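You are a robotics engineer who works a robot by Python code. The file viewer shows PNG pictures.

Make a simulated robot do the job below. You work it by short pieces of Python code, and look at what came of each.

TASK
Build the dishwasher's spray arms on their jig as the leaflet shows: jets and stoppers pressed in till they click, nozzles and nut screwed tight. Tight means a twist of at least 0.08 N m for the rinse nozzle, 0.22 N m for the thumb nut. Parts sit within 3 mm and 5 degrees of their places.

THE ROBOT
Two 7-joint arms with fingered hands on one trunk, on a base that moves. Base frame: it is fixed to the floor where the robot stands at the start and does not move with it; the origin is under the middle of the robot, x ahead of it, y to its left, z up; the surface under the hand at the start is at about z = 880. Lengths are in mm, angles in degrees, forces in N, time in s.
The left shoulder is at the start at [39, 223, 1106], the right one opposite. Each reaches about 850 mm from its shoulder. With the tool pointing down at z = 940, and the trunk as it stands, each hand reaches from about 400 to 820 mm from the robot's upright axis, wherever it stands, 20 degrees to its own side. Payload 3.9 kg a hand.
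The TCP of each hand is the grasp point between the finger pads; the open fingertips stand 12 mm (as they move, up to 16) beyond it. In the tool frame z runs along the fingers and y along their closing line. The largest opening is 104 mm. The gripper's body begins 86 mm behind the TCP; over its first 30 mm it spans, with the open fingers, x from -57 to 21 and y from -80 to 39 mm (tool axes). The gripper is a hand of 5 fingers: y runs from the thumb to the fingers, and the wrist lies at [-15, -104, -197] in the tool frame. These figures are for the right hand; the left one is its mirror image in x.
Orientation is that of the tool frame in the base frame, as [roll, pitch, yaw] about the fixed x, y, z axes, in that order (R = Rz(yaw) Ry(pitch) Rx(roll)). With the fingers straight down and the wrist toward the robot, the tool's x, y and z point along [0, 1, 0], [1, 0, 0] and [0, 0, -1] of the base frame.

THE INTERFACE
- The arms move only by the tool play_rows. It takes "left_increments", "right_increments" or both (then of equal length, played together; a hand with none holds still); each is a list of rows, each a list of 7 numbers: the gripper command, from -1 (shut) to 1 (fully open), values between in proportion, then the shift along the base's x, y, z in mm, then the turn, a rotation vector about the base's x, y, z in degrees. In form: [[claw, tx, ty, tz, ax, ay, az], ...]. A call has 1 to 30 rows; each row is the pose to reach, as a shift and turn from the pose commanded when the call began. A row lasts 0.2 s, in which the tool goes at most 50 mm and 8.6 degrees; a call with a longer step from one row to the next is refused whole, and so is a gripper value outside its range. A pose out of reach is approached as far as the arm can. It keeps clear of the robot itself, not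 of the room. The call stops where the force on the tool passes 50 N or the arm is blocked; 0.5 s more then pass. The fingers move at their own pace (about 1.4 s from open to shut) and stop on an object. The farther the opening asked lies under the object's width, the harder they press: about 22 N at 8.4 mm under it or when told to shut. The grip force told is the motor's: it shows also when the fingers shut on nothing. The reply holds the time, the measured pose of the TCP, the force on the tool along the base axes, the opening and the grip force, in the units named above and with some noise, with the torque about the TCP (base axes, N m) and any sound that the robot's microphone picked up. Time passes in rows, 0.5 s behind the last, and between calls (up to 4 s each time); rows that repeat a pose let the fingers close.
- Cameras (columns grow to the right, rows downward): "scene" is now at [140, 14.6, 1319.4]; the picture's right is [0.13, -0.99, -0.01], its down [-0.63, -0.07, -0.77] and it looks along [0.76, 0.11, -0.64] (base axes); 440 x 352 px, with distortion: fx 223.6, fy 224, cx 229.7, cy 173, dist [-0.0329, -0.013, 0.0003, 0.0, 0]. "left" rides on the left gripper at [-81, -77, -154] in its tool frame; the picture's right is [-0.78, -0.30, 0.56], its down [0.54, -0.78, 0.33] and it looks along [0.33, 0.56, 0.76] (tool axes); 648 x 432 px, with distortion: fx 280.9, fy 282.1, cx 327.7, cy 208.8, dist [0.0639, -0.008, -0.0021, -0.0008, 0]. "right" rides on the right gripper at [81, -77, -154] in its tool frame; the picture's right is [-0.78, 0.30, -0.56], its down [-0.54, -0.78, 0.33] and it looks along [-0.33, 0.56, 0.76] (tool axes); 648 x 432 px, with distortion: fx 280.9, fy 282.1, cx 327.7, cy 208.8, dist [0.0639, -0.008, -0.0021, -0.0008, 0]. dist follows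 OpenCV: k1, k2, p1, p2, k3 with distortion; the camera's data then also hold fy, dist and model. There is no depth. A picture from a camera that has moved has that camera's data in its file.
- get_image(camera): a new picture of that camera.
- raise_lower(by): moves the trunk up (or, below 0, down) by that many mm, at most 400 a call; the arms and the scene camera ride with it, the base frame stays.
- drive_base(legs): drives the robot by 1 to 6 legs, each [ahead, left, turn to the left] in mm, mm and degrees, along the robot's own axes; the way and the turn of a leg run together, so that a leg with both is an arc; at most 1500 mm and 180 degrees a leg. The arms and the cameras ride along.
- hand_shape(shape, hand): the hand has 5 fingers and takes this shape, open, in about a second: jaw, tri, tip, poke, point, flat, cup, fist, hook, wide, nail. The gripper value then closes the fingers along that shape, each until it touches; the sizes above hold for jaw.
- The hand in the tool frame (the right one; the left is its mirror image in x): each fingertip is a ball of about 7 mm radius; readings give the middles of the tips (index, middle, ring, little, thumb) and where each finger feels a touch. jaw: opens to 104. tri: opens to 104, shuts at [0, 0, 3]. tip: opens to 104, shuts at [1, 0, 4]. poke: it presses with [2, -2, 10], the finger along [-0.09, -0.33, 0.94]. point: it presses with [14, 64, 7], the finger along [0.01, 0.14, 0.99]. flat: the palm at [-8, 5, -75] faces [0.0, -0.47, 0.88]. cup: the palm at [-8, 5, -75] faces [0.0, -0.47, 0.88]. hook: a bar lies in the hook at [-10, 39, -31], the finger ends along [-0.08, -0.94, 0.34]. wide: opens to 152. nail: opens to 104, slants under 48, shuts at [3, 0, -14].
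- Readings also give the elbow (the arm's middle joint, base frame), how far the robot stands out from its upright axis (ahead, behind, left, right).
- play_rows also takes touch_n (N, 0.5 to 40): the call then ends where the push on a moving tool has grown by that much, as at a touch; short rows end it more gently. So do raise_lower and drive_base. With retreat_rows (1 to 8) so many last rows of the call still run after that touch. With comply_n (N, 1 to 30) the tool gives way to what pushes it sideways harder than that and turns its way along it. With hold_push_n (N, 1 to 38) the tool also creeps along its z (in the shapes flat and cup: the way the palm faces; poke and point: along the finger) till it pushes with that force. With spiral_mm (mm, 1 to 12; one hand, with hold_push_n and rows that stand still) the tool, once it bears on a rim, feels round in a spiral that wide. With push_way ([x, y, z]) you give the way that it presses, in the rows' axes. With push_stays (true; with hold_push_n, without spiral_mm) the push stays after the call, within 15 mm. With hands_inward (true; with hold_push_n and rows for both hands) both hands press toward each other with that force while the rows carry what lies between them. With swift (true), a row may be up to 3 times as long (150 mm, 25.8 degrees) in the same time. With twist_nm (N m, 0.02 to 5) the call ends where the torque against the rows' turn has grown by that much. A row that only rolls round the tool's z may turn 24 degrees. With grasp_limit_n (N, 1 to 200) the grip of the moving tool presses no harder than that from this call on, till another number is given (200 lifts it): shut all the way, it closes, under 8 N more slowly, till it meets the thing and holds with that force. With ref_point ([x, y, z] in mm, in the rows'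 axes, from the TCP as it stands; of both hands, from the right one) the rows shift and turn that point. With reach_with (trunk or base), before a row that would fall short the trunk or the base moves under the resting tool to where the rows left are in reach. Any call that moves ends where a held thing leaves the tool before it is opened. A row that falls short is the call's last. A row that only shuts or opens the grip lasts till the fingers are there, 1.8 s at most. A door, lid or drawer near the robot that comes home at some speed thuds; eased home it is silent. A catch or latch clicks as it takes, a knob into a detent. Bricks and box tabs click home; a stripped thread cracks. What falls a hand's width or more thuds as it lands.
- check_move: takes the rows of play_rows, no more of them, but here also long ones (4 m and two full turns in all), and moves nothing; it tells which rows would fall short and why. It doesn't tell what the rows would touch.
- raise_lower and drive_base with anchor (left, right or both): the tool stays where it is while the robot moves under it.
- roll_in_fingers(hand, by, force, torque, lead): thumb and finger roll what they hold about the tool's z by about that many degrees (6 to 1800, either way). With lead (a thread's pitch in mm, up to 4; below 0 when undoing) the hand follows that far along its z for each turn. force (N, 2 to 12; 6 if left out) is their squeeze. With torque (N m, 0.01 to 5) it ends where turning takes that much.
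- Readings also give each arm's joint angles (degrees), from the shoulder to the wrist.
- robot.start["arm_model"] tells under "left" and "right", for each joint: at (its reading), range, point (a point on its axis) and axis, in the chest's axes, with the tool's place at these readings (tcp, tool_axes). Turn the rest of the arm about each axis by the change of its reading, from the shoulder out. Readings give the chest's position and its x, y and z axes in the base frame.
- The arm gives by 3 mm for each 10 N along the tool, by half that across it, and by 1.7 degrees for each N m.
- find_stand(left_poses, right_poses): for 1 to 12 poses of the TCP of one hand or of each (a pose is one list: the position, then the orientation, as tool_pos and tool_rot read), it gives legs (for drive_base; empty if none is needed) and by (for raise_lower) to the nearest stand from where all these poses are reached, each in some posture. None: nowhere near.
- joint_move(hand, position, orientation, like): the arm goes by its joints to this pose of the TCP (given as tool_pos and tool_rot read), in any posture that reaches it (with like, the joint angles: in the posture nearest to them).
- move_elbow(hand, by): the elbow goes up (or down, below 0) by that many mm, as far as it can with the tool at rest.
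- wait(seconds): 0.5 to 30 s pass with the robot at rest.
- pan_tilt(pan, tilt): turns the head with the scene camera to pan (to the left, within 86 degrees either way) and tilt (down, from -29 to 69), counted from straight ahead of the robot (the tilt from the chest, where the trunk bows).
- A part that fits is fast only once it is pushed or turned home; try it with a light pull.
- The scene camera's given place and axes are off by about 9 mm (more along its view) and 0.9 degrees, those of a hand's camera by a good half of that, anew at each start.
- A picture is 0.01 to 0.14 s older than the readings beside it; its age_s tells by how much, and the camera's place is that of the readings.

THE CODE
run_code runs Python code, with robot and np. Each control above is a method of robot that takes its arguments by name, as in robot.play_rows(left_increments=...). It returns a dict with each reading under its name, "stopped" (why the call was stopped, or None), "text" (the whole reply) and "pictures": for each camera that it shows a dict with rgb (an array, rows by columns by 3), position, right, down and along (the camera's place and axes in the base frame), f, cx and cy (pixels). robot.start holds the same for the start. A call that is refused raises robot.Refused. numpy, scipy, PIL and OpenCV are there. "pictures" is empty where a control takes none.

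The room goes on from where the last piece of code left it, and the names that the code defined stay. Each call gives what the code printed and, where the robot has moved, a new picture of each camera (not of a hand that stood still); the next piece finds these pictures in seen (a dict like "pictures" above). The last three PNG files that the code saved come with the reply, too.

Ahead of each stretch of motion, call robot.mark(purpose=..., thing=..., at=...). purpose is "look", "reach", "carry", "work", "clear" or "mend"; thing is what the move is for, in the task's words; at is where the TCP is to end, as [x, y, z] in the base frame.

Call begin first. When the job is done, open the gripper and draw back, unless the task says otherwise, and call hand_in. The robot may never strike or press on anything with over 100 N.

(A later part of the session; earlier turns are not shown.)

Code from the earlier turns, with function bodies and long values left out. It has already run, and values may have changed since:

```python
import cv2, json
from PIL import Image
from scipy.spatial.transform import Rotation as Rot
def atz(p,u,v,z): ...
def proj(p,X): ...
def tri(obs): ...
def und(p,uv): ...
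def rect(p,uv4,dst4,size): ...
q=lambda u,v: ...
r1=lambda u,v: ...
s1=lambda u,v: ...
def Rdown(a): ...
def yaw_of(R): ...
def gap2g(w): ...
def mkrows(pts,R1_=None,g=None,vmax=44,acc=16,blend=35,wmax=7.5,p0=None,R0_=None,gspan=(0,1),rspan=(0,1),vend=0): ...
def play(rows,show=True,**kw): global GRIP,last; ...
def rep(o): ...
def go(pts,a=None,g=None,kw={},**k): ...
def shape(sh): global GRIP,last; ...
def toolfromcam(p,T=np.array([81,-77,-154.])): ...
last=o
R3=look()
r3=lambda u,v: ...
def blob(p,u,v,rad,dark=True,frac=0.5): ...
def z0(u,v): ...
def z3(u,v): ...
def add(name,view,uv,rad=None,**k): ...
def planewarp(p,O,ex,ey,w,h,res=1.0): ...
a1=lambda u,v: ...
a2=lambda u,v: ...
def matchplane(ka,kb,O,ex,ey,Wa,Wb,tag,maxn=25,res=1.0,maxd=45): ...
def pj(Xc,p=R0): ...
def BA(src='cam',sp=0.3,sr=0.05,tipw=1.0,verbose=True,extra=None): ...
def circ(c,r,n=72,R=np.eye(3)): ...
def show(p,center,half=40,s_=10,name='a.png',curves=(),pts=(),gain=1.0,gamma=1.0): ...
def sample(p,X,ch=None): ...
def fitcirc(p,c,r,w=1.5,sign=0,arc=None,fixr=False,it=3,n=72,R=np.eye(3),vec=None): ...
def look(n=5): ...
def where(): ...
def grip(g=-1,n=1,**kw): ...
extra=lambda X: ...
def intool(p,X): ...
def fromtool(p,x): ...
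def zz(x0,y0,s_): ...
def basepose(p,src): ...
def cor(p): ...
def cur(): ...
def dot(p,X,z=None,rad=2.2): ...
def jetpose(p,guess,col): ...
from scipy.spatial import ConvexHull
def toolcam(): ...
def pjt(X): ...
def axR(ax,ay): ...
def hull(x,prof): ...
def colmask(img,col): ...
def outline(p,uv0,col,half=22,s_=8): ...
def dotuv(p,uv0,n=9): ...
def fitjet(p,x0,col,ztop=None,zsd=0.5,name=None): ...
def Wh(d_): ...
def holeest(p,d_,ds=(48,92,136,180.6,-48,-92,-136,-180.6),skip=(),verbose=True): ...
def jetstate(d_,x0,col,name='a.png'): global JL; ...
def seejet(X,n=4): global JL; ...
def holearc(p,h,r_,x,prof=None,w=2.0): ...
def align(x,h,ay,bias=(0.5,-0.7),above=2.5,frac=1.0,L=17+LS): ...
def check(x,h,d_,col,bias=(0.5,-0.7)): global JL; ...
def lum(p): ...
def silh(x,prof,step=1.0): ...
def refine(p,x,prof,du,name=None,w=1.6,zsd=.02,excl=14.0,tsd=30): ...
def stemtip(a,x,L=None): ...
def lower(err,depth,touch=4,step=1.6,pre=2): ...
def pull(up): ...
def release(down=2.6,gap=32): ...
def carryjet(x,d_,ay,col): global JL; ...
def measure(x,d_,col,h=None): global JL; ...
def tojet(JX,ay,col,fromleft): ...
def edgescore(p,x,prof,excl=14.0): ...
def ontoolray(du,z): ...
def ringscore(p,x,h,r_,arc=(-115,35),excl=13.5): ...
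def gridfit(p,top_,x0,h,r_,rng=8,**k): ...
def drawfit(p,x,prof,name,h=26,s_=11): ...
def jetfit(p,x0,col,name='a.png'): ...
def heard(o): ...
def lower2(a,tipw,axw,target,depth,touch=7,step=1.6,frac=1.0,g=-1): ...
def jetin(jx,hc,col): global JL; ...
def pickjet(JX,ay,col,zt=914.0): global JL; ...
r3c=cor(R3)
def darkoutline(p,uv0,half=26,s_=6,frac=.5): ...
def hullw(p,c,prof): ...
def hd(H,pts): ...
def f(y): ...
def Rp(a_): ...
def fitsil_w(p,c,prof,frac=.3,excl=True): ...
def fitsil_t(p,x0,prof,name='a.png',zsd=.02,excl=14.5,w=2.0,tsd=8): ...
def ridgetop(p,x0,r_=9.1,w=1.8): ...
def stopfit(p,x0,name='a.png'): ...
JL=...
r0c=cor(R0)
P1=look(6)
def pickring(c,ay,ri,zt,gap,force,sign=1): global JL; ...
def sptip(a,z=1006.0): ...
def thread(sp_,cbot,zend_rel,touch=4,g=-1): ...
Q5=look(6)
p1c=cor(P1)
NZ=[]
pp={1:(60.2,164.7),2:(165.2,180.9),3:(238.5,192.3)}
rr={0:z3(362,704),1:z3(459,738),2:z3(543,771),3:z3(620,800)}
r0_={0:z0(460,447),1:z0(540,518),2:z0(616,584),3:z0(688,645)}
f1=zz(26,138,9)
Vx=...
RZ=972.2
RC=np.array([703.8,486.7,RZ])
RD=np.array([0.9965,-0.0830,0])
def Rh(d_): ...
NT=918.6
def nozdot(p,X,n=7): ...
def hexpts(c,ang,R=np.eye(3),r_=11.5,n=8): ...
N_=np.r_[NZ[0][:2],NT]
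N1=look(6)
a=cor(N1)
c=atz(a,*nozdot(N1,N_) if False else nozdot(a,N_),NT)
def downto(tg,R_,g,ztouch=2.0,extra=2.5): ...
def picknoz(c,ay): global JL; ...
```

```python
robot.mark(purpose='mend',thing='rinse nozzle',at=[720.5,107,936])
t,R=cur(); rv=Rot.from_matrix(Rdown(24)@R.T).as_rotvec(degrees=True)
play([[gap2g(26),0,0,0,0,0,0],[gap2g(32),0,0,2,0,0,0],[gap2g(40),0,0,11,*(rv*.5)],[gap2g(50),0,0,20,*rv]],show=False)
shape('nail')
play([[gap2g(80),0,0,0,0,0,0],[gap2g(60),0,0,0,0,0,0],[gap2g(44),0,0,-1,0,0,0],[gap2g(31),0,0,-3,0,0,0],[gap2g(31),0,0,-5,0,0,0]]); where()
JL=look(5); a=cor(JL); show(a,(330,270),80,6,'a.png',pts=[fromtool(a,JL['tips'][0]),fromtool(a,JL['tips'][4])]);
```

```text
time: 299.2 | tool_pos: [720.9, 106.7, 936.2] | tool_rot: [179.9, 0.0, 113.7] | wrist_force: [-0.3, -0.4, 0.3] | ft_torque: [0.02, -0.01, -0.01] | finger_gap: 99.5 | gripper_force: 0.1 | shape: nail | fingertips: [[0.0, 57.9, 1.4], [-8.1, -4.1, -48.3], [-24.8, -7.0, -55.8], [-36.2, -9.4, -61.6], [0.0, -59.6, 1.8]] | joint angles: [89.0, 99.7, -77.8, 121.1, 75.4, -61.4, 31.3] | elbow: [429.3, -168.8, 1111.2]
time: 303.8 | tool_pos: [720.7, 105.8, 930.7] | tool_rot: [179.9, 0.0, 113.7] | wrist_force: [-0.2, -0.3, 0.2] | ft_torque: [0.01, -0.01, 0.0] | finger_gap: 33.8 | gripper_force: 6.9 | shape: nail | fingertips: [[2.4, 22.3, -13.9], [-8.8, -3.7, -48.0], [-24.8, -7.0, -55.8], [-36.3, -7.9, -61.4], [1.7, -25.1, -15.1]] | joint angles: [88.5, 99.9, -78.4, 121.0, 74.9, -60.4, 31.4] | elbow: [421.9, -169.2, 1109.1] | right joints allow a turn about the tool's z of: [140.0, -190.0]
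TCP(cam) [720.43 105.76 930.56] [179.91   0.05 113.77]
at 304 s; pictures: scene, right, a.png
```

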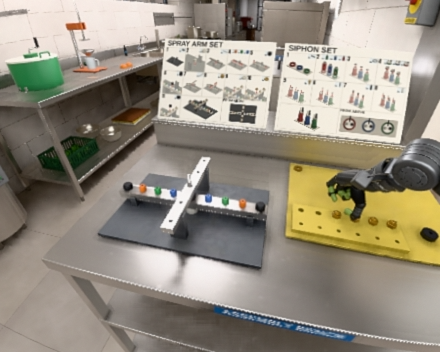

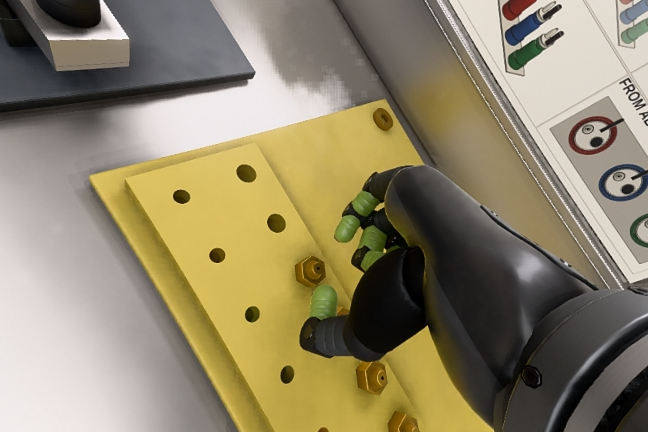

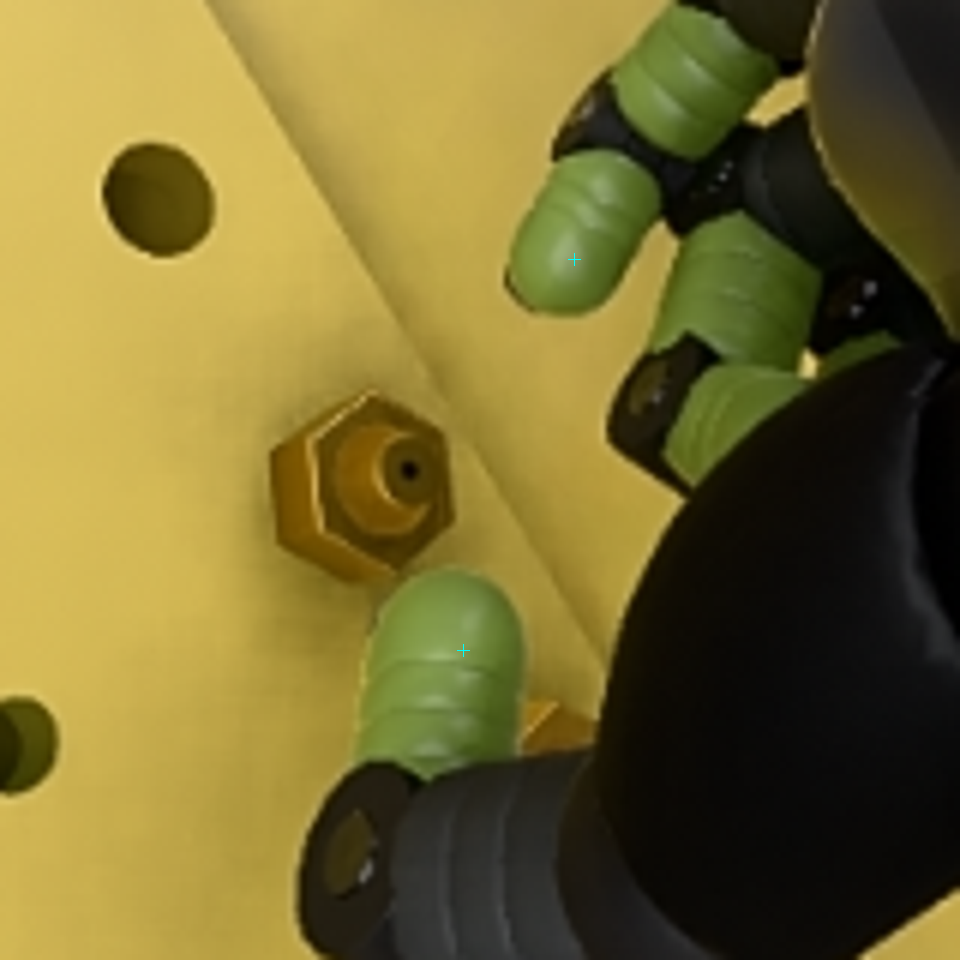

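```python
c=atz(a,*nozdot(a,[720.5,107,NT],4),NT); print(c,intool(a,c))
robot.mark(purpose='reach',thing='rinse nozzle',at=[float(c[0]),float(c[1]),895])
tg=c-Rdown(24)@np.array([2.2,-1.2,0]); tg[2]=894.5
downto(tg,Rdown(24),gap2g(31),2.5,4); where()
JL=look(4); a=cor(JL); c2=atz(a,*nozdot(a,c,4),NT); print(c2,intool(a,c2))
show(a,c2-[0,0,8],55,8,'a.png',[hexpts(c2-[0,0,6.6],-6)],pts=[c2]);
```

```text
[720.64 106.91 918.6 ] [ 0.98  0.64 11.96]
time: 306.1 | tool_pos: [723.5, 106.8, 895.2] | tool_rot: [-179.7, -0.2, 114.3] | wrist_force: [0.3, -0.3, 1.2] | ft_torque: [0.04, 0.0, -0.02] | finger_gap: 30.3 | gripper_force: 0.1 | shape: nail | fingertips: [[2.4, 22.3, -13.9], [-9.1, -3.5, -46.7], [-24.9, -7.3, -55.3], [-36.3, -7.9, -61.4], [2.4, -23.7, -14.7]] | touch: [[6.0, 18.8, -5.9], -, -, -, -] | joint angles: [84.8, 99.5, -82.0, 120.2, 71.4, -54.2, 32.6] | elbow: [426.4, -168.6, 1112.6] | right joints allow a turn about the tool's z of: [140.0, -190.0] | stopped in row 9 (right hand): the force on the tool changed by as much as was asked; the commanded pose now lies on the row's line, as far along as the tool got
TCP(cam) [722.93 105.7  895.25] [-179.69   -0.18  114.34]
[720.86 106.92 918.6 ] [  2.05  -1.51 -23.33]
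at 306 s; pictures: scene, right, a.png
```

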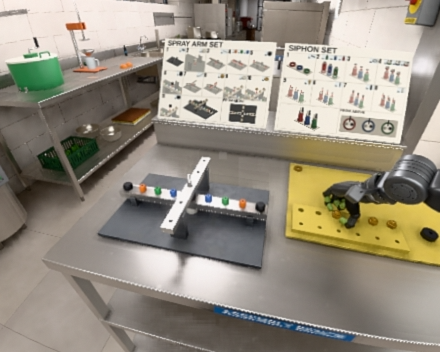

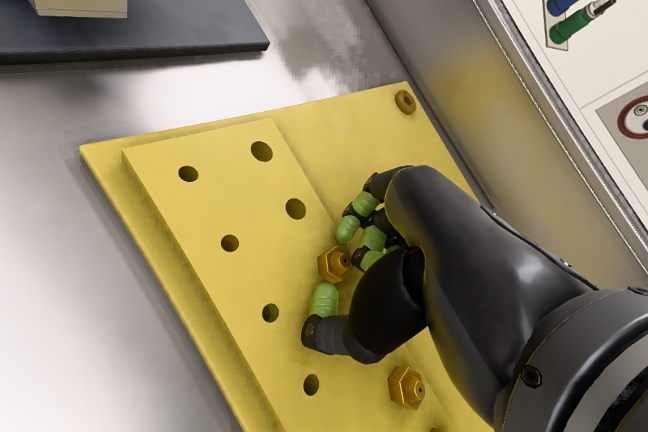

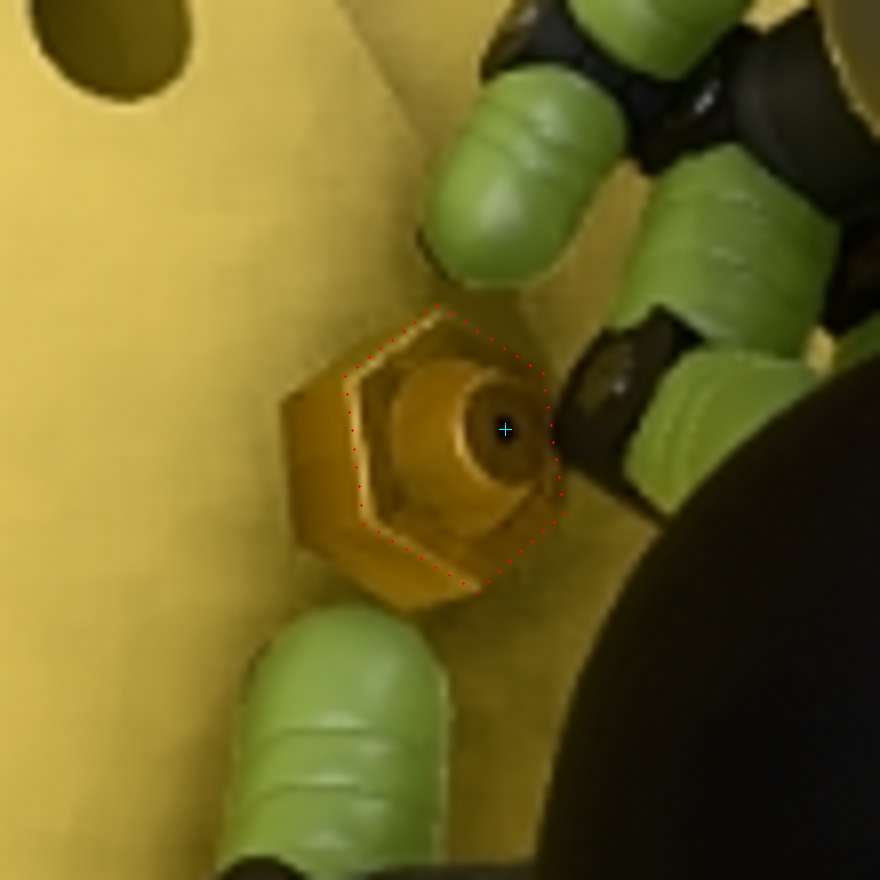

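```python
o=play([[gap2g(24),0,0,0.6,0,0,0],[gap2g(16),0,0,0.7,0,0,0]]+[[-1,0,0,0.7,0,0,0]]*2,grasp_limit_n=10)
JL=look(4); a=cor(JL); c2=atz(a,*nozdot(a,c2,4),NT); nx=intool(a,c2); print(nx,a['T']); N2=JL
i1=show(a,c2-[0,0,8],45,9,None,[hexpts(c2-[0,0,6.6],-6),hexpts(c2-[0,0,17.6],-6)],pts=[c2])
if o['stopped'] is None:
    robot.mark(purpose='carry',thing='rinse nozzle',at=[642,492,975])
    play([[-1,0,0,z,0,0,0] for z in (3,9,17,27,35)])
    JL=look(4); a=cor(JL); N3=JL; uv=nozdot(a,fromtool(a,nx),5); c3=fromtool(a,ontoolray(uv,nx[2])); print(intool(a,c3))
    i2=show(a,c3-[0,0,8],45,9,None,[hexpts(c3-[0,0,6.6],-6),hexpts(c3-[0,0,17.6],-6)],pts=[c3]); Image.fromarray(np.hstack([i1,i2])).save('a.png')
```

```text
time: 307.6 | tool_pos: [722.0, 105.1, 897.9] | tool_rot: [-179.6, -0.2, 114.3] | wrist_force: [0.3, -0.3, -0.1] | ft_torque: [-0.01, 0.0, -0.02] | finger_gap: 18.0 | gripper_force: 10.2 | shape: nail | fingertips: [[3.3, 14.9, -15.0], [-8.5, -3.7, -50.6], [-24.7, -7.3, -58.0], [-36.0, -7.9, -63.9], [3.6, -16.1, -15.9]] | touch: [[1.4, 10.0, -12.2], -, -, -, [1.2, -10.0, -13.4]] | joint angles: [84.8, 99.5, -81.8, 120.2, 71.5, -54.4, 32.6] | elbow: [426.4, -168.6, 1112.6] | right joints allow a turn about the tool's z of: [140.0, -190.0] | stopped in row 2 (right hand): the held thing left the tool; the commanded pose is now the measured one
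[  1.55   0.26 -21.33] [722.35 105.38 897.27]
at 308 s; pictures: scene, right
```

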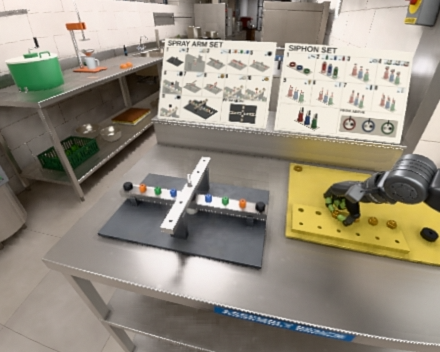

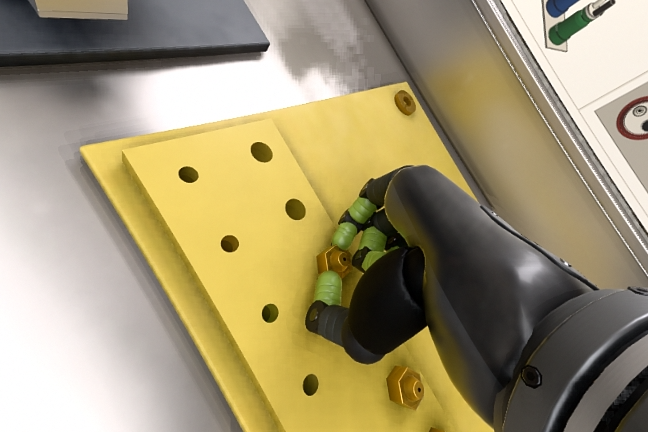

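```python
robot.mark(purpose='carry',thing='rinse nozzle',at=[642,492,975])
nx=np.array([1.55,0.26,-21.33]); nx=ontoolray(pjt(nx),-22.2)
play([[-1,0,0,z,0,0,0] for z in (0,3,9,17,27,35)])
JL=look(4); a=cor(JL); N3=JL; uv=nozdot(a,fromtool(a,nx),5); c3=fromtool(a,ontoolray(uv,nx[2])); print(nx,intool(a,c3))
i2=show(a,c3-[0,0,8],45,9,None,[hexpts(c3-[0,0,6.6],-6),hexpts(c3-[0,0,17.6],-6)],pts=[c3]); Image.fromarray(np.hstack([i1,i2])).save('a.png')
```

```text
time: 309.3 | tool_pos: [723.8, 105.7, 930.9] | tool_rot: [-179.6, -0.2, 114.3] | wrist_force: [-0.1, 0.1, -0.5] | ft_torque: [-0.04, 0.0, 0.03] | finger_gap: 16.0 | gripper_force: 10.4 | shape: nail | fingertips: [[3.1, 15.2, -13.7], [-8.0, -1.5, -59.4], [-25.4, -5.5, -65.5], [-36.9, -6.1, -70.9], [2.8, -16.0, -15.2]] | touch: [[0.5, 9.8, -11.3], -, -, -, [1.1, -10.4, -12.7]] | joint angles: [86.9, 99.5, -76.9, 119.9, 76.1, -60.3, 30.0] | elbow: [426.4, -168.6, 1112.6] | right joints allow a turn about the tool's z of: [140.0, -190.0]
[  2.06  -0.22 -22.2 ] [  5.    -7.11 -22.2 ]
at 309 s; pictures: scene, right, a.png
```

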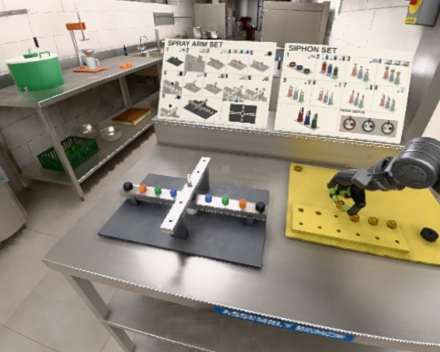

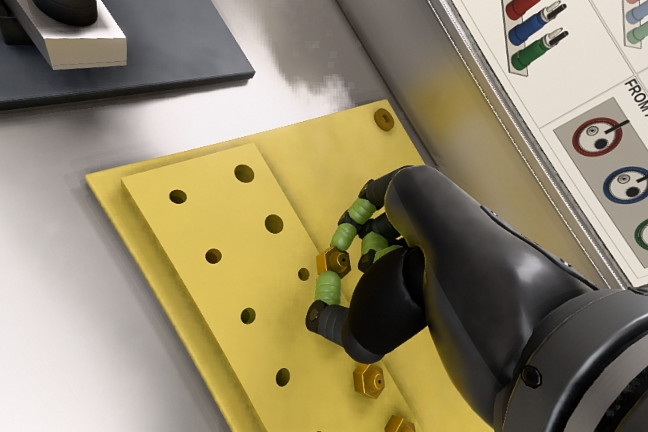

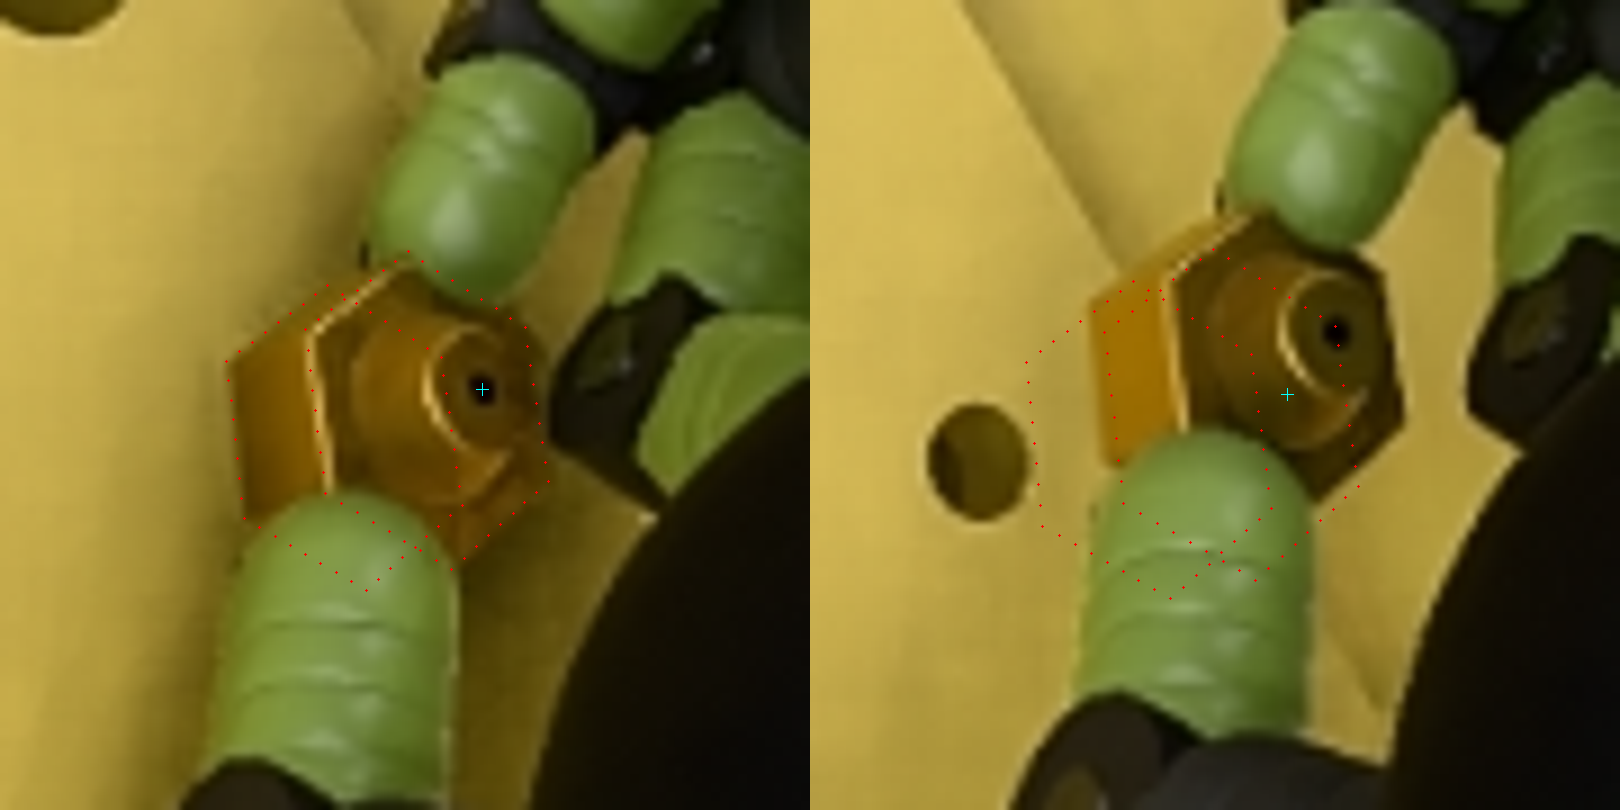

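```python
def nozdot_uv(p,uv0,n=7):
    g=p['rgb'][...,0].astype('f4'); ui,vi=int(round(uv0[0])),int(round(uv0[1]))
    yy,xx=np.mgrid[-5:6,-5:6]; rr=np.hypot(xx,yy); ring=((rr>2.9)&(rr<4.2)).astype('u1')
    w=((cv2.erode(g,ring)+8)/(cv2.GaussianBlur(g,(0,0),0.7)+8))[vi-n:vi+n+1,ui-n:ui+n+1]
    j,i=np.unravel_index(w.argmax(),w.shape); u,v=float(ui-n+i),float(vi-n+j)
    t=np.linspace(0,2*np.pi,36,endpoint=False); rs=np.arange(0.4,3.4,.1)
    for it in range(3):
        I=cv2.remap(g,(u+rs[None]*np.cos(t)[:,None]).astype('f4'),(v+rs[None]*np.sin(t)[:,None]).astype('f4'),cv2.INTER_CUBIC)
        e=rs[4:-4][(I[:,8:]-I[:,:-8]).argmax(1)]; u+=2*np.mean(e*np.cos(t)); v+=2*np.mean(e*np.sin(t))
    return np.array([u,v])
def nozdot(p,X,n=7): return nozdot_uv(p,proj(p,X)[0],n)
def nozmodel(x):
    R=axR(x[3],x[4]); return [hexpts(x[:3]+R[:,2]*h_,x[5],R,11.4,10) for h_ in (6.6,17.4)]
def nozscore(p,x):
    R=axR(x[3],x[4]); t=np.radians(x[5]+60*np.arange(6)); Vx=np.stack([np.cos(t),np.sin(t),0*t],1)*11.4@R.T
    uv=pjt(np.vstack([x[:3]+R[:,2]*6.6+Vx,x[:3]+R[:,2]*17.4+Vx])); H=ConvexHull(uv); Pp=uv[H.vertices]; Q=[];N=[]
    for i in range(len(Pp)):
        A_,B_=Pp[i],Pp[(i+1)%len(Pp)]; l_=np.linalg.norm(B_-A_); n_=np.array([B_[1]-A_[1],A_[0]-B_[0]])/l_
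        for s_ in np.arange(1.5,l_-1.4,1.0): Q.append(A_+(B_-A_)*s_/l_); N.append(n_)
    Q=np.array(Q);N=np.array(N); k=(np.linalg.norm(Q-p['_tu'],axis=1)>17)&(np.linalg.norm(Q-p['_iu'],axis=1)>14); Q,N=Q[k],N[k]
    g=lambda S:cv2.remap(p['_L'],S[None,:,0].astype('f4'),S[None,:,1].astype('f4'),cv2.INTER_CUBIC)[0]
    G=np.stack([np.abs(g(Q+(s_+.5)*N)-g(Q+(s_-.5)*N)) for s_ in (-2,-1.5,-1,-.5,0,.5,1,1.5,2)])
    return float(np.mean(G[4]/(G.max(0)+6)))
def nozfit(p,x0,name='a.png',spin=4):
    p['_L']=lum(p); p['_tu']=pjt(np.array(p['tips'][4])); p['_iu']=pjt(np.array(p['tips'][0]))
    top_=ontoolray(nozdot_uv(p,pjt(np.array(x0[:3])),6),x0[2]); best=list(x0[3:6])
    for st,rg,ss in ((1.5,6,np.arange(-spin,spin+.1,4)),(.5,1.5,(-2,0,2))):
        cs=[(nozscore(p,np.r_[top_,ax,ay,best[2]+s_])-0.0004*((ax-x0[3])**2+(ay-x0[4])**2),ax,ay,best[2]+s_) for ax in best[0]+np.arange(-rg,rg+.01,st) for ay in best[1]+np.arange(-rg,rg+.01,st) for s_ in ss]
        sc,*best=max(cs)
    x=np.r_[top_,best]
    if name:
        du=pjt(x[:3]); h=32; s_=10; u0,v0=int(du[0])-h-8,int(du[1])-h+5
        im=cv2.resize(p['rgb'][v0:v0+2*h,u0:u0+2*h],None,fx=s_,fy=s_,interpolation=cv2.INTER_CUBIC); im=(255*(im/255.)**.7).astype('u1')
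        for q_ in list(pjt(np.vstack(nozmodel(x))))+[du]: cv2.circle(im,tuple(int(round(k)) for k in (q_-[u0,v0]+.5)*s_-.5),1,(255,0,0),-1)
        Image.fromarray(im).save(name)
    return x
print(nozfit(N2,[2.06,-.22,-22.2,0,0,0],None)); nx=nozfit(N3,[2.06,-.22,-22.2,0,0,0],'b.png'); print(nx)
def carrynoz(x,d_,ay):
    h=Rh(d_); xy=h-Rdown(ay)@[x[0],x[1],0]; t,R=cur(); zh=RZ+17.6+x[2]+21
    go([[t[0],t[1],1030],[xy[0],xy[1]-10,1030],[xy[0],xy[1],zh]],ay,blend=[80,25],rspan=(.15,.85))
carrynoz(nx,-62,80)
JL=look(6); a=cor(JL); nx=nozfit(JL,nx); print(nx)
for d_ in (-120,-62): print(d_,fitcirc(a,Rh(d_),4.3,3,sign=1),Rh(d_))
show(a,(320,270),60,8,'c.png',[circ(Rh(-62),4.3,36)],gamma=.7);
```

```text
[  2.07  -0.27 -22.2   -0.5    1.5    0.  ]
[  2.68  -1.13 -22.2   -1.5    1.5    0.  ]
time: 313.4 | tool_pos: [644.7, 492.5, 989.7] | tool_rot: [-180.0, -0.2, 170.0] | wrist_force: [-0.2, 0.1, -0.6] | ft_torque: [0.0, -0.03, 0.02] | finger_gap: 16.0 | gripper_force: 10.4 | shape: nail | fingertips: [[3.1, 15.2, -13.7], [-8.0, -1.5, -59.4], [-25.4, -5.5, -65.5], [-36.9, -6.1, -70.9], [2.8, -16.0, -15.2]] | touch: [[0.5, 10.1, -10.8], -, -, -, [0.6, -10.0, -11.5]] | joint angles: [93.2, 38.9, -71.3, 99.8, 84.5, -70.6, 10.4] | elbow: [623.4, 97.4, 1097.0] | right joints allow a turn about the tool's z of: [190.0, -120.0]
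[  2.51  -0.9  -22.2   -1.    -0.5   -2.  ]
-120 (array([584.72, 496.64, 972.2 ]), 4.26, 0.076) [584.22 496.66 972.2 ]
-62 (array([642.65, 491.89, 972.2 ]), 4.33, 0.137) [642.02 491.85 972.2 ]
at 313 s; pictures: scene, right, b.png, a.png, c.png
```

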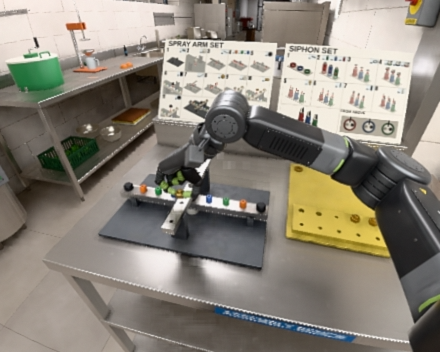

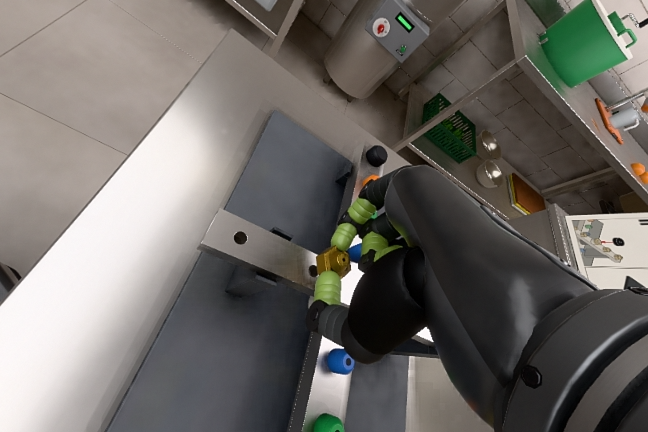

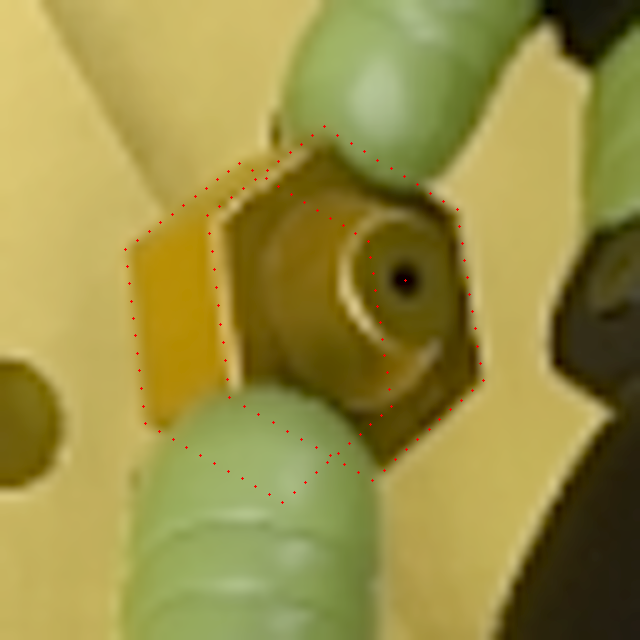

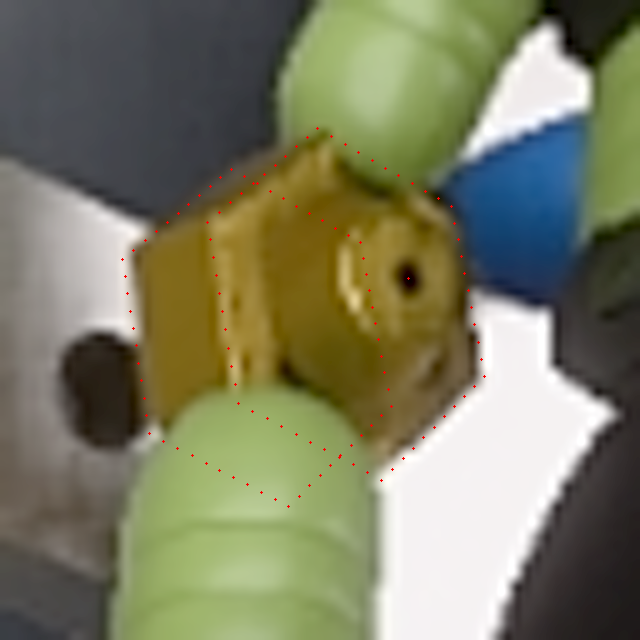

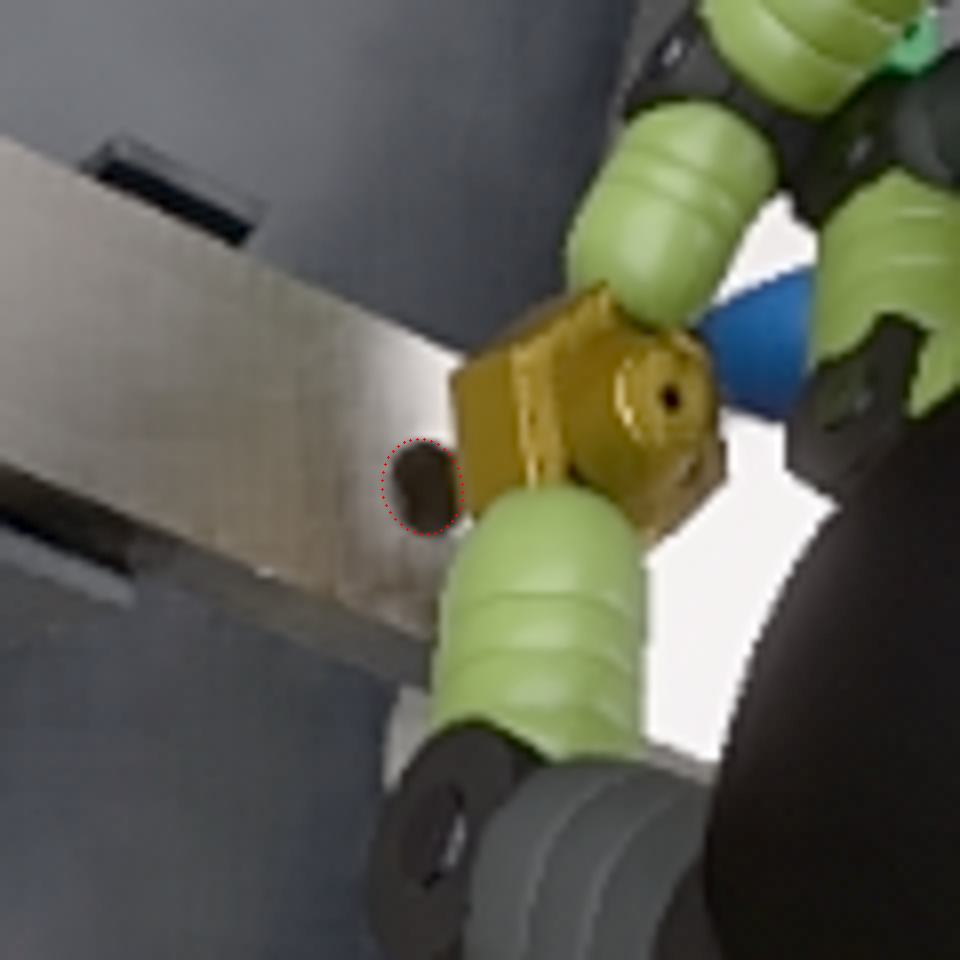

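```python
import inspect
print(where(), nx, a)
print([k for k in last.keys()])
```

```text
TCP(cam) [644.43 492.47 988.9 ] [179.99  -0.16 169.97]
(array([644.43, 492.47, 988.9 ]), array([[-0.98,  0.17, -0.  ],
       [ 0.17,  0.98,  0.  ],
       [ 0.  ,  0.  , -1.  ]])) [  2.51  -0.9  -22.2   -1.    -0.5   -2.  ] {'position': array([ 547.48,  430.59, 1152.68]), 'right': array([0.82, 0.16, 0.55]), 'down': array([ 0.39, -0.86, -0.34]), 'along': array([ 0.42,  0.49, -0.77]), 'f': 280.9, 'cx': 327.7, 'cy': 208.8, 'fy': 282.1, 'dist': array([ 0.06, -0.01, -0.  , -0.  ,  0.  ]), 'model': 'radial', 'age_s': 0.041, 'rgb': array([[[167, 156, 147],
        [166, 155, 147],
        [167, 154, 147],
        ...,
        [211, 200, 194],
        [212, 200, 195],
        [213, 201, 195]],

       [[166, 155, 147],
        [166, 155, 147],
        [166, 154, 146],
        ...,
        [211, 200, 194],
        [212, 201, 195],
        [212, 201, 195]],

       [[166, 154, 146],
        [166, 155, 147],
        [166, 155, 147],
        ...,
        [212, 200, 194],
        [212, 201, 195],
        [212, 201, 195]],

       ...,

       [[242, 237, 235],
        [242, 236, 235],
        [241, 235, 234],
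        ...,
        [ 41,  40,  40],
        [ 41,  41,  41],
        [ 41,  40,  39]],

       [[243, 237, 235],
        [242, 236, 234],
        [242, 236, 235],
        ...,
        [ 42,  41,  41],
        [ 42,  40,  40],
        [ 42,  41,  40]],

       [[242, 237, 234],
        [242, 236, 234],
        [242, 237, 235],
        ...,
        [ 41,  40,  40],
        [ 41,  40,  40],
        [ 42,  41,  40]]], shape=(432, 648, 3), dtype=uint8), 'spread': array([0., 0., 0.]), 'o': {'stopped': None, 'text': 'taken', 'taken': ''}, 'tool': (array([644.7, 492.5, 989.7]), array([[-0.98,  0.17, -0.  ],
       [ 0.17,  0.98,  0.  ],
       [ 0.  , -0.  , -1.  ]])), 'tips': [[3.1, 15.2, -13.7], [-8.0, -1.5, -59.4], [-25.4, -5.5, -65.5], [-36.9, -6.1, -70.9], [2.8, -16.0, -15.2]], 'TR': array([[-0.98,  0.17, -0.  ],
       [ 0.17,  0.98,  0.  ],
       [ 0.  ,  0.  , -1.  ]]), 'T': array([644.43, 492.47, 988.9 ])}
['stopped', 'text', 'time', 'left_tool_pos', 'left_tool_rot', 'left_wrist_force', 'left_ft_torque', 'left_finger_gap', 'left_gripper_force', 'left_shape', 'left_fingertips', 'left_joint angles', 'left_elbow', 'right_tool_pos', 'right_tool_rot', 'right_wrist_force', 'right_ft_torque', 'right_finger_gap', 'right_gripper_force', 'right_shape', 'right_fingertips', 'right_touch', 'right_joint angles', 'right_elbow', "right joints allow a turn about the tool's z of", 'trunk travel left (down, up)', 'robot x, y, heading', 'stands out', 'chest position', 'chest axes', 'head pan, tilt', 'pictures']
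at 313 s; pictures: none, as the robot has not moved
```

```python
JL=look(4); a=cor(JL)
hole=np.r_[Rh(-62)[:2],RZ]
c2,r2,e=fitcirc(a,np.array([642.65,491.89,972.2]),4.3,2.0,sign=1); print(c2,r2,e)
axt=Rot.from_euler('xy',[0,0],degrees=True).apply([0,0,1])
top=fromtool(a,nx[:3]); print('top',top)
show(a,c2+[0,0,20],(60,60),8,'a.png',curves=[circ(c2,4.3)] ,pts=[top],gamma=.7)
Image.fromarray(a['rgb']).resize((1296,864),Image.BICUBIC).save('b.png')
print(last['text'])
```

```text
[642.71 491.89 972.2 ] 4.36 0.057
top [ 641.86  492.   1011.11]
time: 313.4
left_tool_pos: [317.3, 781.4, 1270.9]
left_tool_rot: [179.9, 0.2, 119.5]
left_wrist_force: [1.2, 0.4, -0.3]
left_ft_torque: [0.0, 0.01, -0.02]
left_finger_gap: 103.7
left_gripper_force: 0.0
left_shape: jaw
left_fingertips: [[-5.9, 57.8, 3.0], [10.8, 58.8, 4.3], [27.3, 60.1, -0.1], [43.1, 56.4, -19.1], [0.2, -58.9, 1.6]]
left_joint angles: [7.0, 126.7, 41.7, 96.2, 118.8, -86.7, 28.9]
left_elbow: [-37.6, 747.8, 1310.1]
right_tool_pos: [644.7, 492.5, 989.7]
right_tool_rot: [-180.0, -0.2, 170.0]
right_wrist_force: [-0.2, 0.1, -0.6]
right_ft_torque: [0.0, -0.03, 0.02]
right_finger_gap: 16.0
right_gripper_force: 10.4
right_shape: nail
right_fingertips: [[3.1, 15.2, -13.7], [-8.0, -1.5, -59.4], [-25.4, -5.5, -65.5], [-36.9, -6.1, -70.9], [2.8, -16.0, -15.2]]
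right_touch: [[0.5, 10.1, -10.8], -, -, -, [0.6, -10.0, -11.5]]
right_joint angles: [93.2, 38.9, -71.3, 99.8, 84.5, -70.6, 10.4]
right_elbow: [623.4, 97.4, 1097.0]
right joints allow a turn about the tool's z of: [190.0, -120.0]
trunk travel left (down, up): [-223.0, 169.0]
robot x, y, heading: [155.7, 305.0, 29.2]
stands out: [583.0, 405.0, 557.0, 487.0]
chest position: [151.8, 306.0, 1108.5]
chest axes: [[0.8661, 0.4892, -0.1025], [-0.4918, 0.8707, -0.0007], [0.0889, 0.051, 0.9947]]
head pan, tilt: [-22.0, 29.9]
at 313 s; pictures: a.png, b.png
```

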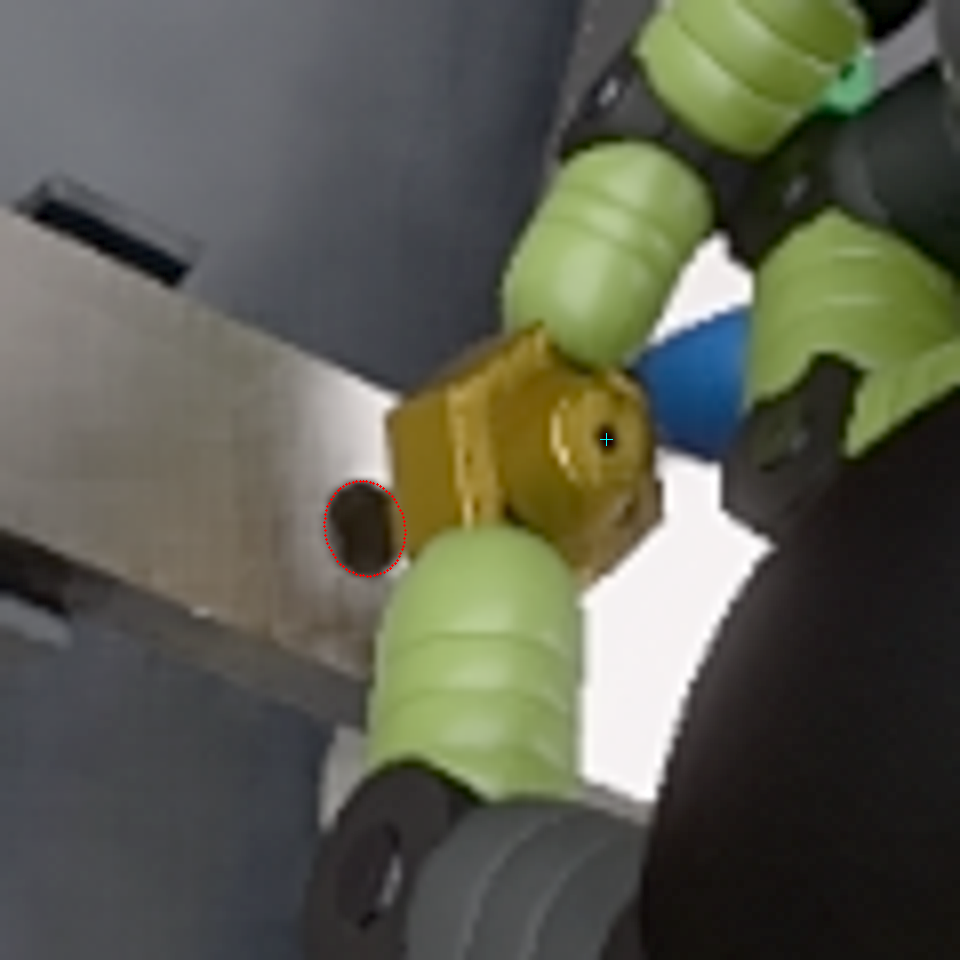

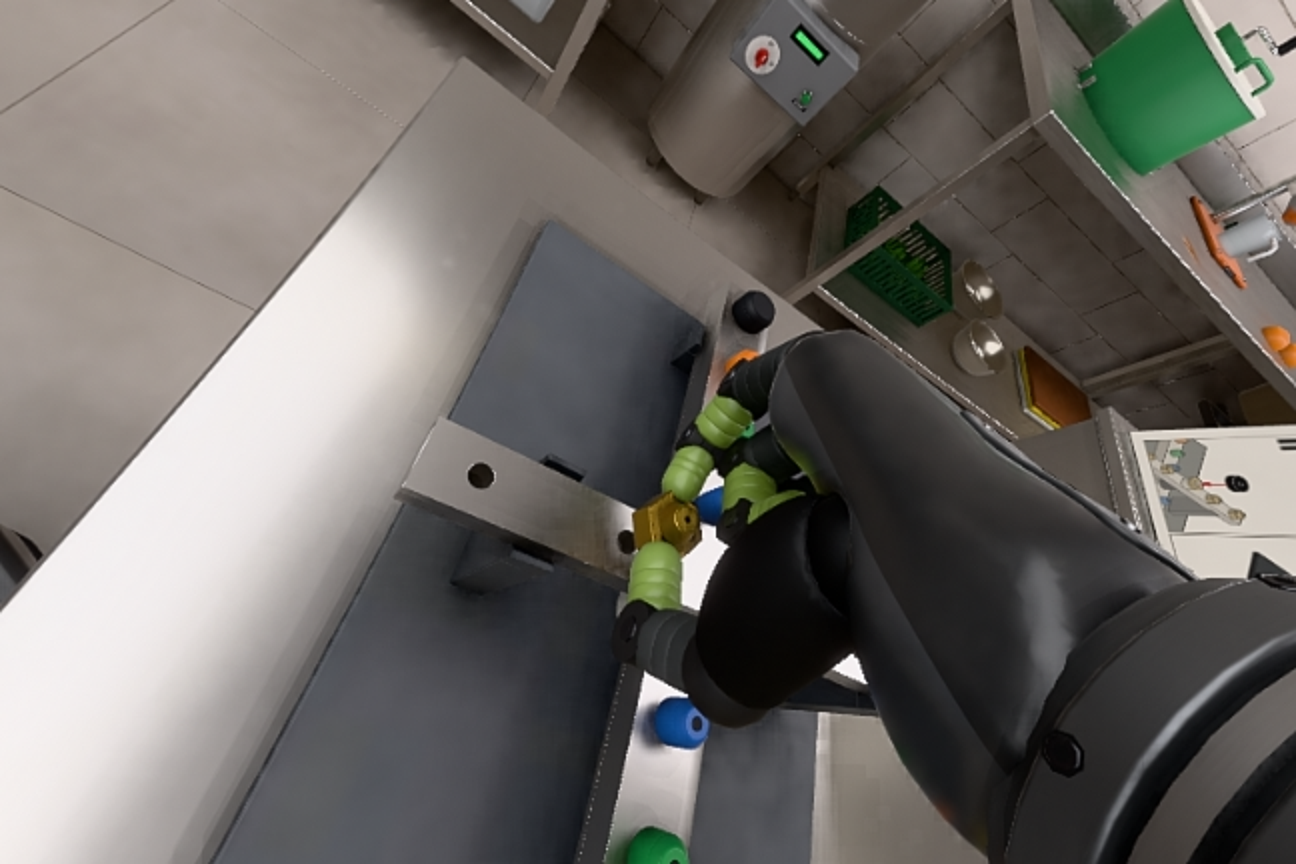

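```python
def nozaxis(a,x,L=25):
    ax=axR(x[3]+0.5,x[4]-1.5)[:,2]
    return fromtool(a,x[:3]+ax*L), a['TR']@ax
tipw,axw=nozaxis(a,nx); print(tipw,axw)
hole=c2.copy()
robot.mark(purpose='carry',thing='rinse nozzle',at=[645,492,972])
o=lower2(a,tipw,axw,hole,7,touch=3.5,frac=0.5)
JL=look(3); a=cor(JL); print(a['T'])
x2=nozfit(a,nx,'a.png'); print(x2, fromtool(a,x2[:3]))
show(a,hole+[0,0,10],(60,60),8,'b.png',curves=[circ(hole,4.3)],gamma=.7);
```

```text
[641.86 491.12 986.12] [-0.   -0.04 -1.  ]
time: 315.3 | tool_pos: [645.1, 494.0, 976.1] | tool_rot: [-179.9, -0.2, 170.0] | wrist_force: [-0.7, -0.4, -0.3] | ft_torque: [0.04, -0.01, 0.01] | finger_gap: 16.3 | gripper_force: 9.8 | shape: nail | fingertips: [[3.1, 15.2, -13.7], [-8.0, -1.5, -59.4], [-25.4, -5.5, -65.5], [-36.9, -6.1, -70.9], [2.8, -16.0, -15.2]] | touch: [[0.0, 10.0, -10.8], -, -, -, [0.9, -9.8, -11.6]] | joint angles: [91.7, 38.8, -71.7, 99.7, 83.3, -69.5, 10.1] | elbow: [621.1, 97.2, 1089.7] | right joints allow a turn about the tool's z of: [190.0, -150.0] | stopped in row 7 (right hand): the force on the tool changed by as much as was asked; the commanded pose now lies on the row's line, as far along as the tool got
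[645.03 493.71 975.74]
[  2.25  -0.88 -22.2   -0.5    1.     0.  ] [642.74 493.25 997.95]
at 315 s; pictures: scene, right, a.png, b.png
```

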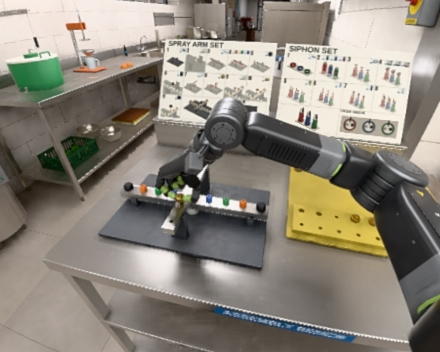

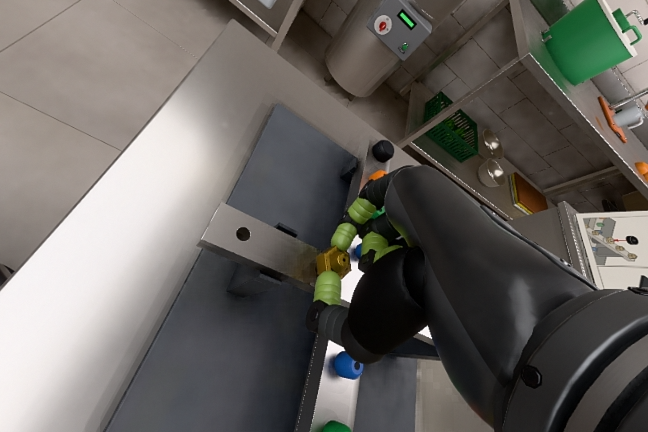

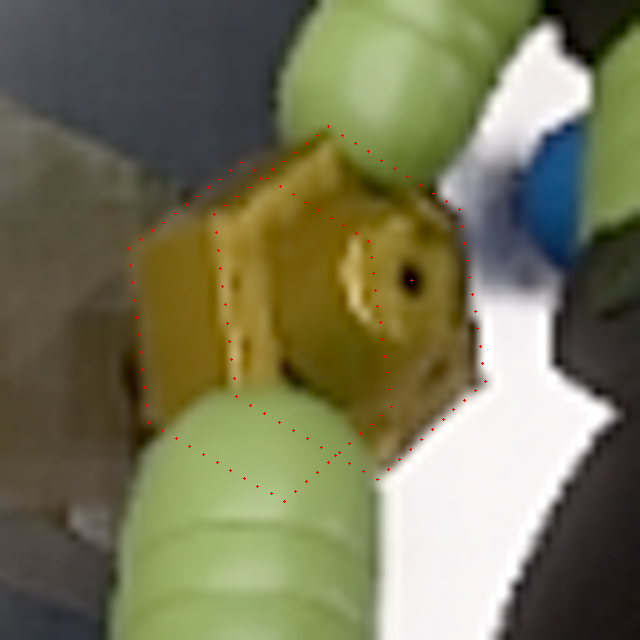

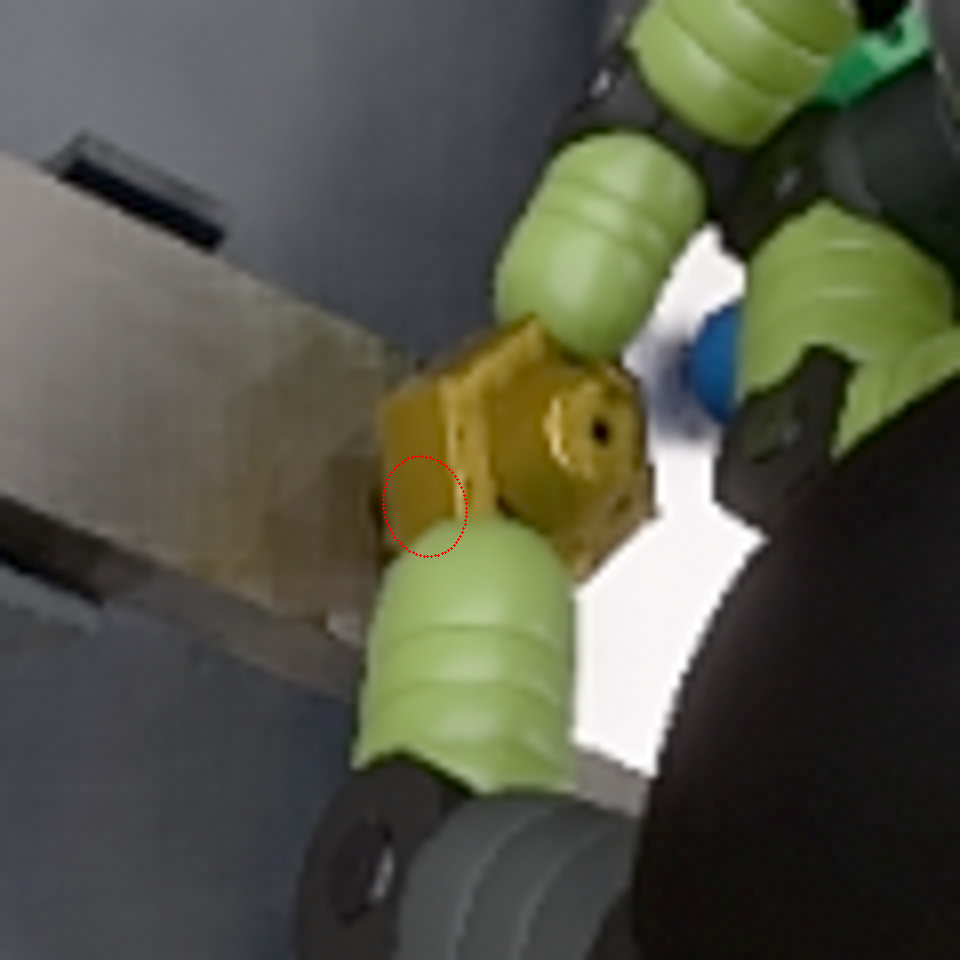

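```python
robot.mark(purpose='work',thing='rinse nozzle',at=[645,492.5,974])
o=play([[-1,0,-0.7,0,0,0,0],[-1,0,-1.2,0,0,0,0],[-1,0,-1.2,0,0,0,0],[-1,0,-1.2,0,0,0,0],[-1,0,-1.2,0,0,0,0]],hold_push_n=3)
JL=look(3); a=cor(JL); print(a['T'])
x2=nozfit(a,x2,'a.png'); print(x2, fromtool(a,x2[:3]))
show(a,hole+[0,0,10],(60,60),8,'b.png',curves=[circ(hole,4.3)],gamma=.7);
```

```text
time: 316.6 | tool_pos: [645.6, 492.3, 975.4] | tool_rot: [-179.9, -0.2, 170.0] | wrist_force: [-1.7, 0.9, 1.4] | mean force: [-0.25, 0.7, 2.13] | ft_torque: [0.03, 0.03, -0.02] | finger_gap: 16.3 | gripper_force: 10.0 | shape: nail | fingertips: [[3.1, 15.2, -13.7], [-8.0, -1.5, -59.4], [-25.4, -5.5, -65.5], [-36.9, -6.1, -70.9], [2.8, -16.0, -15.2]] | touch: [[0.4, 10.5, -10.4], -, -, -, [1.3, -9.1, -11.6]] | joint angles: [91.5, 39.1, -71.7, 100.0, 83.2, -69.4, 10.1] | elbow: [623.6, 93.8, 1089.1] | right joints allow a turn about the tool's z of: [190.0, -150.0]
[645.6  492.49 974.62]
[  2.06  -0.81 -22.2    0.5    1.     0.  ] [643.51 492.08 996.83]
at 317 s; pictures: scene, a.png, b.png
```

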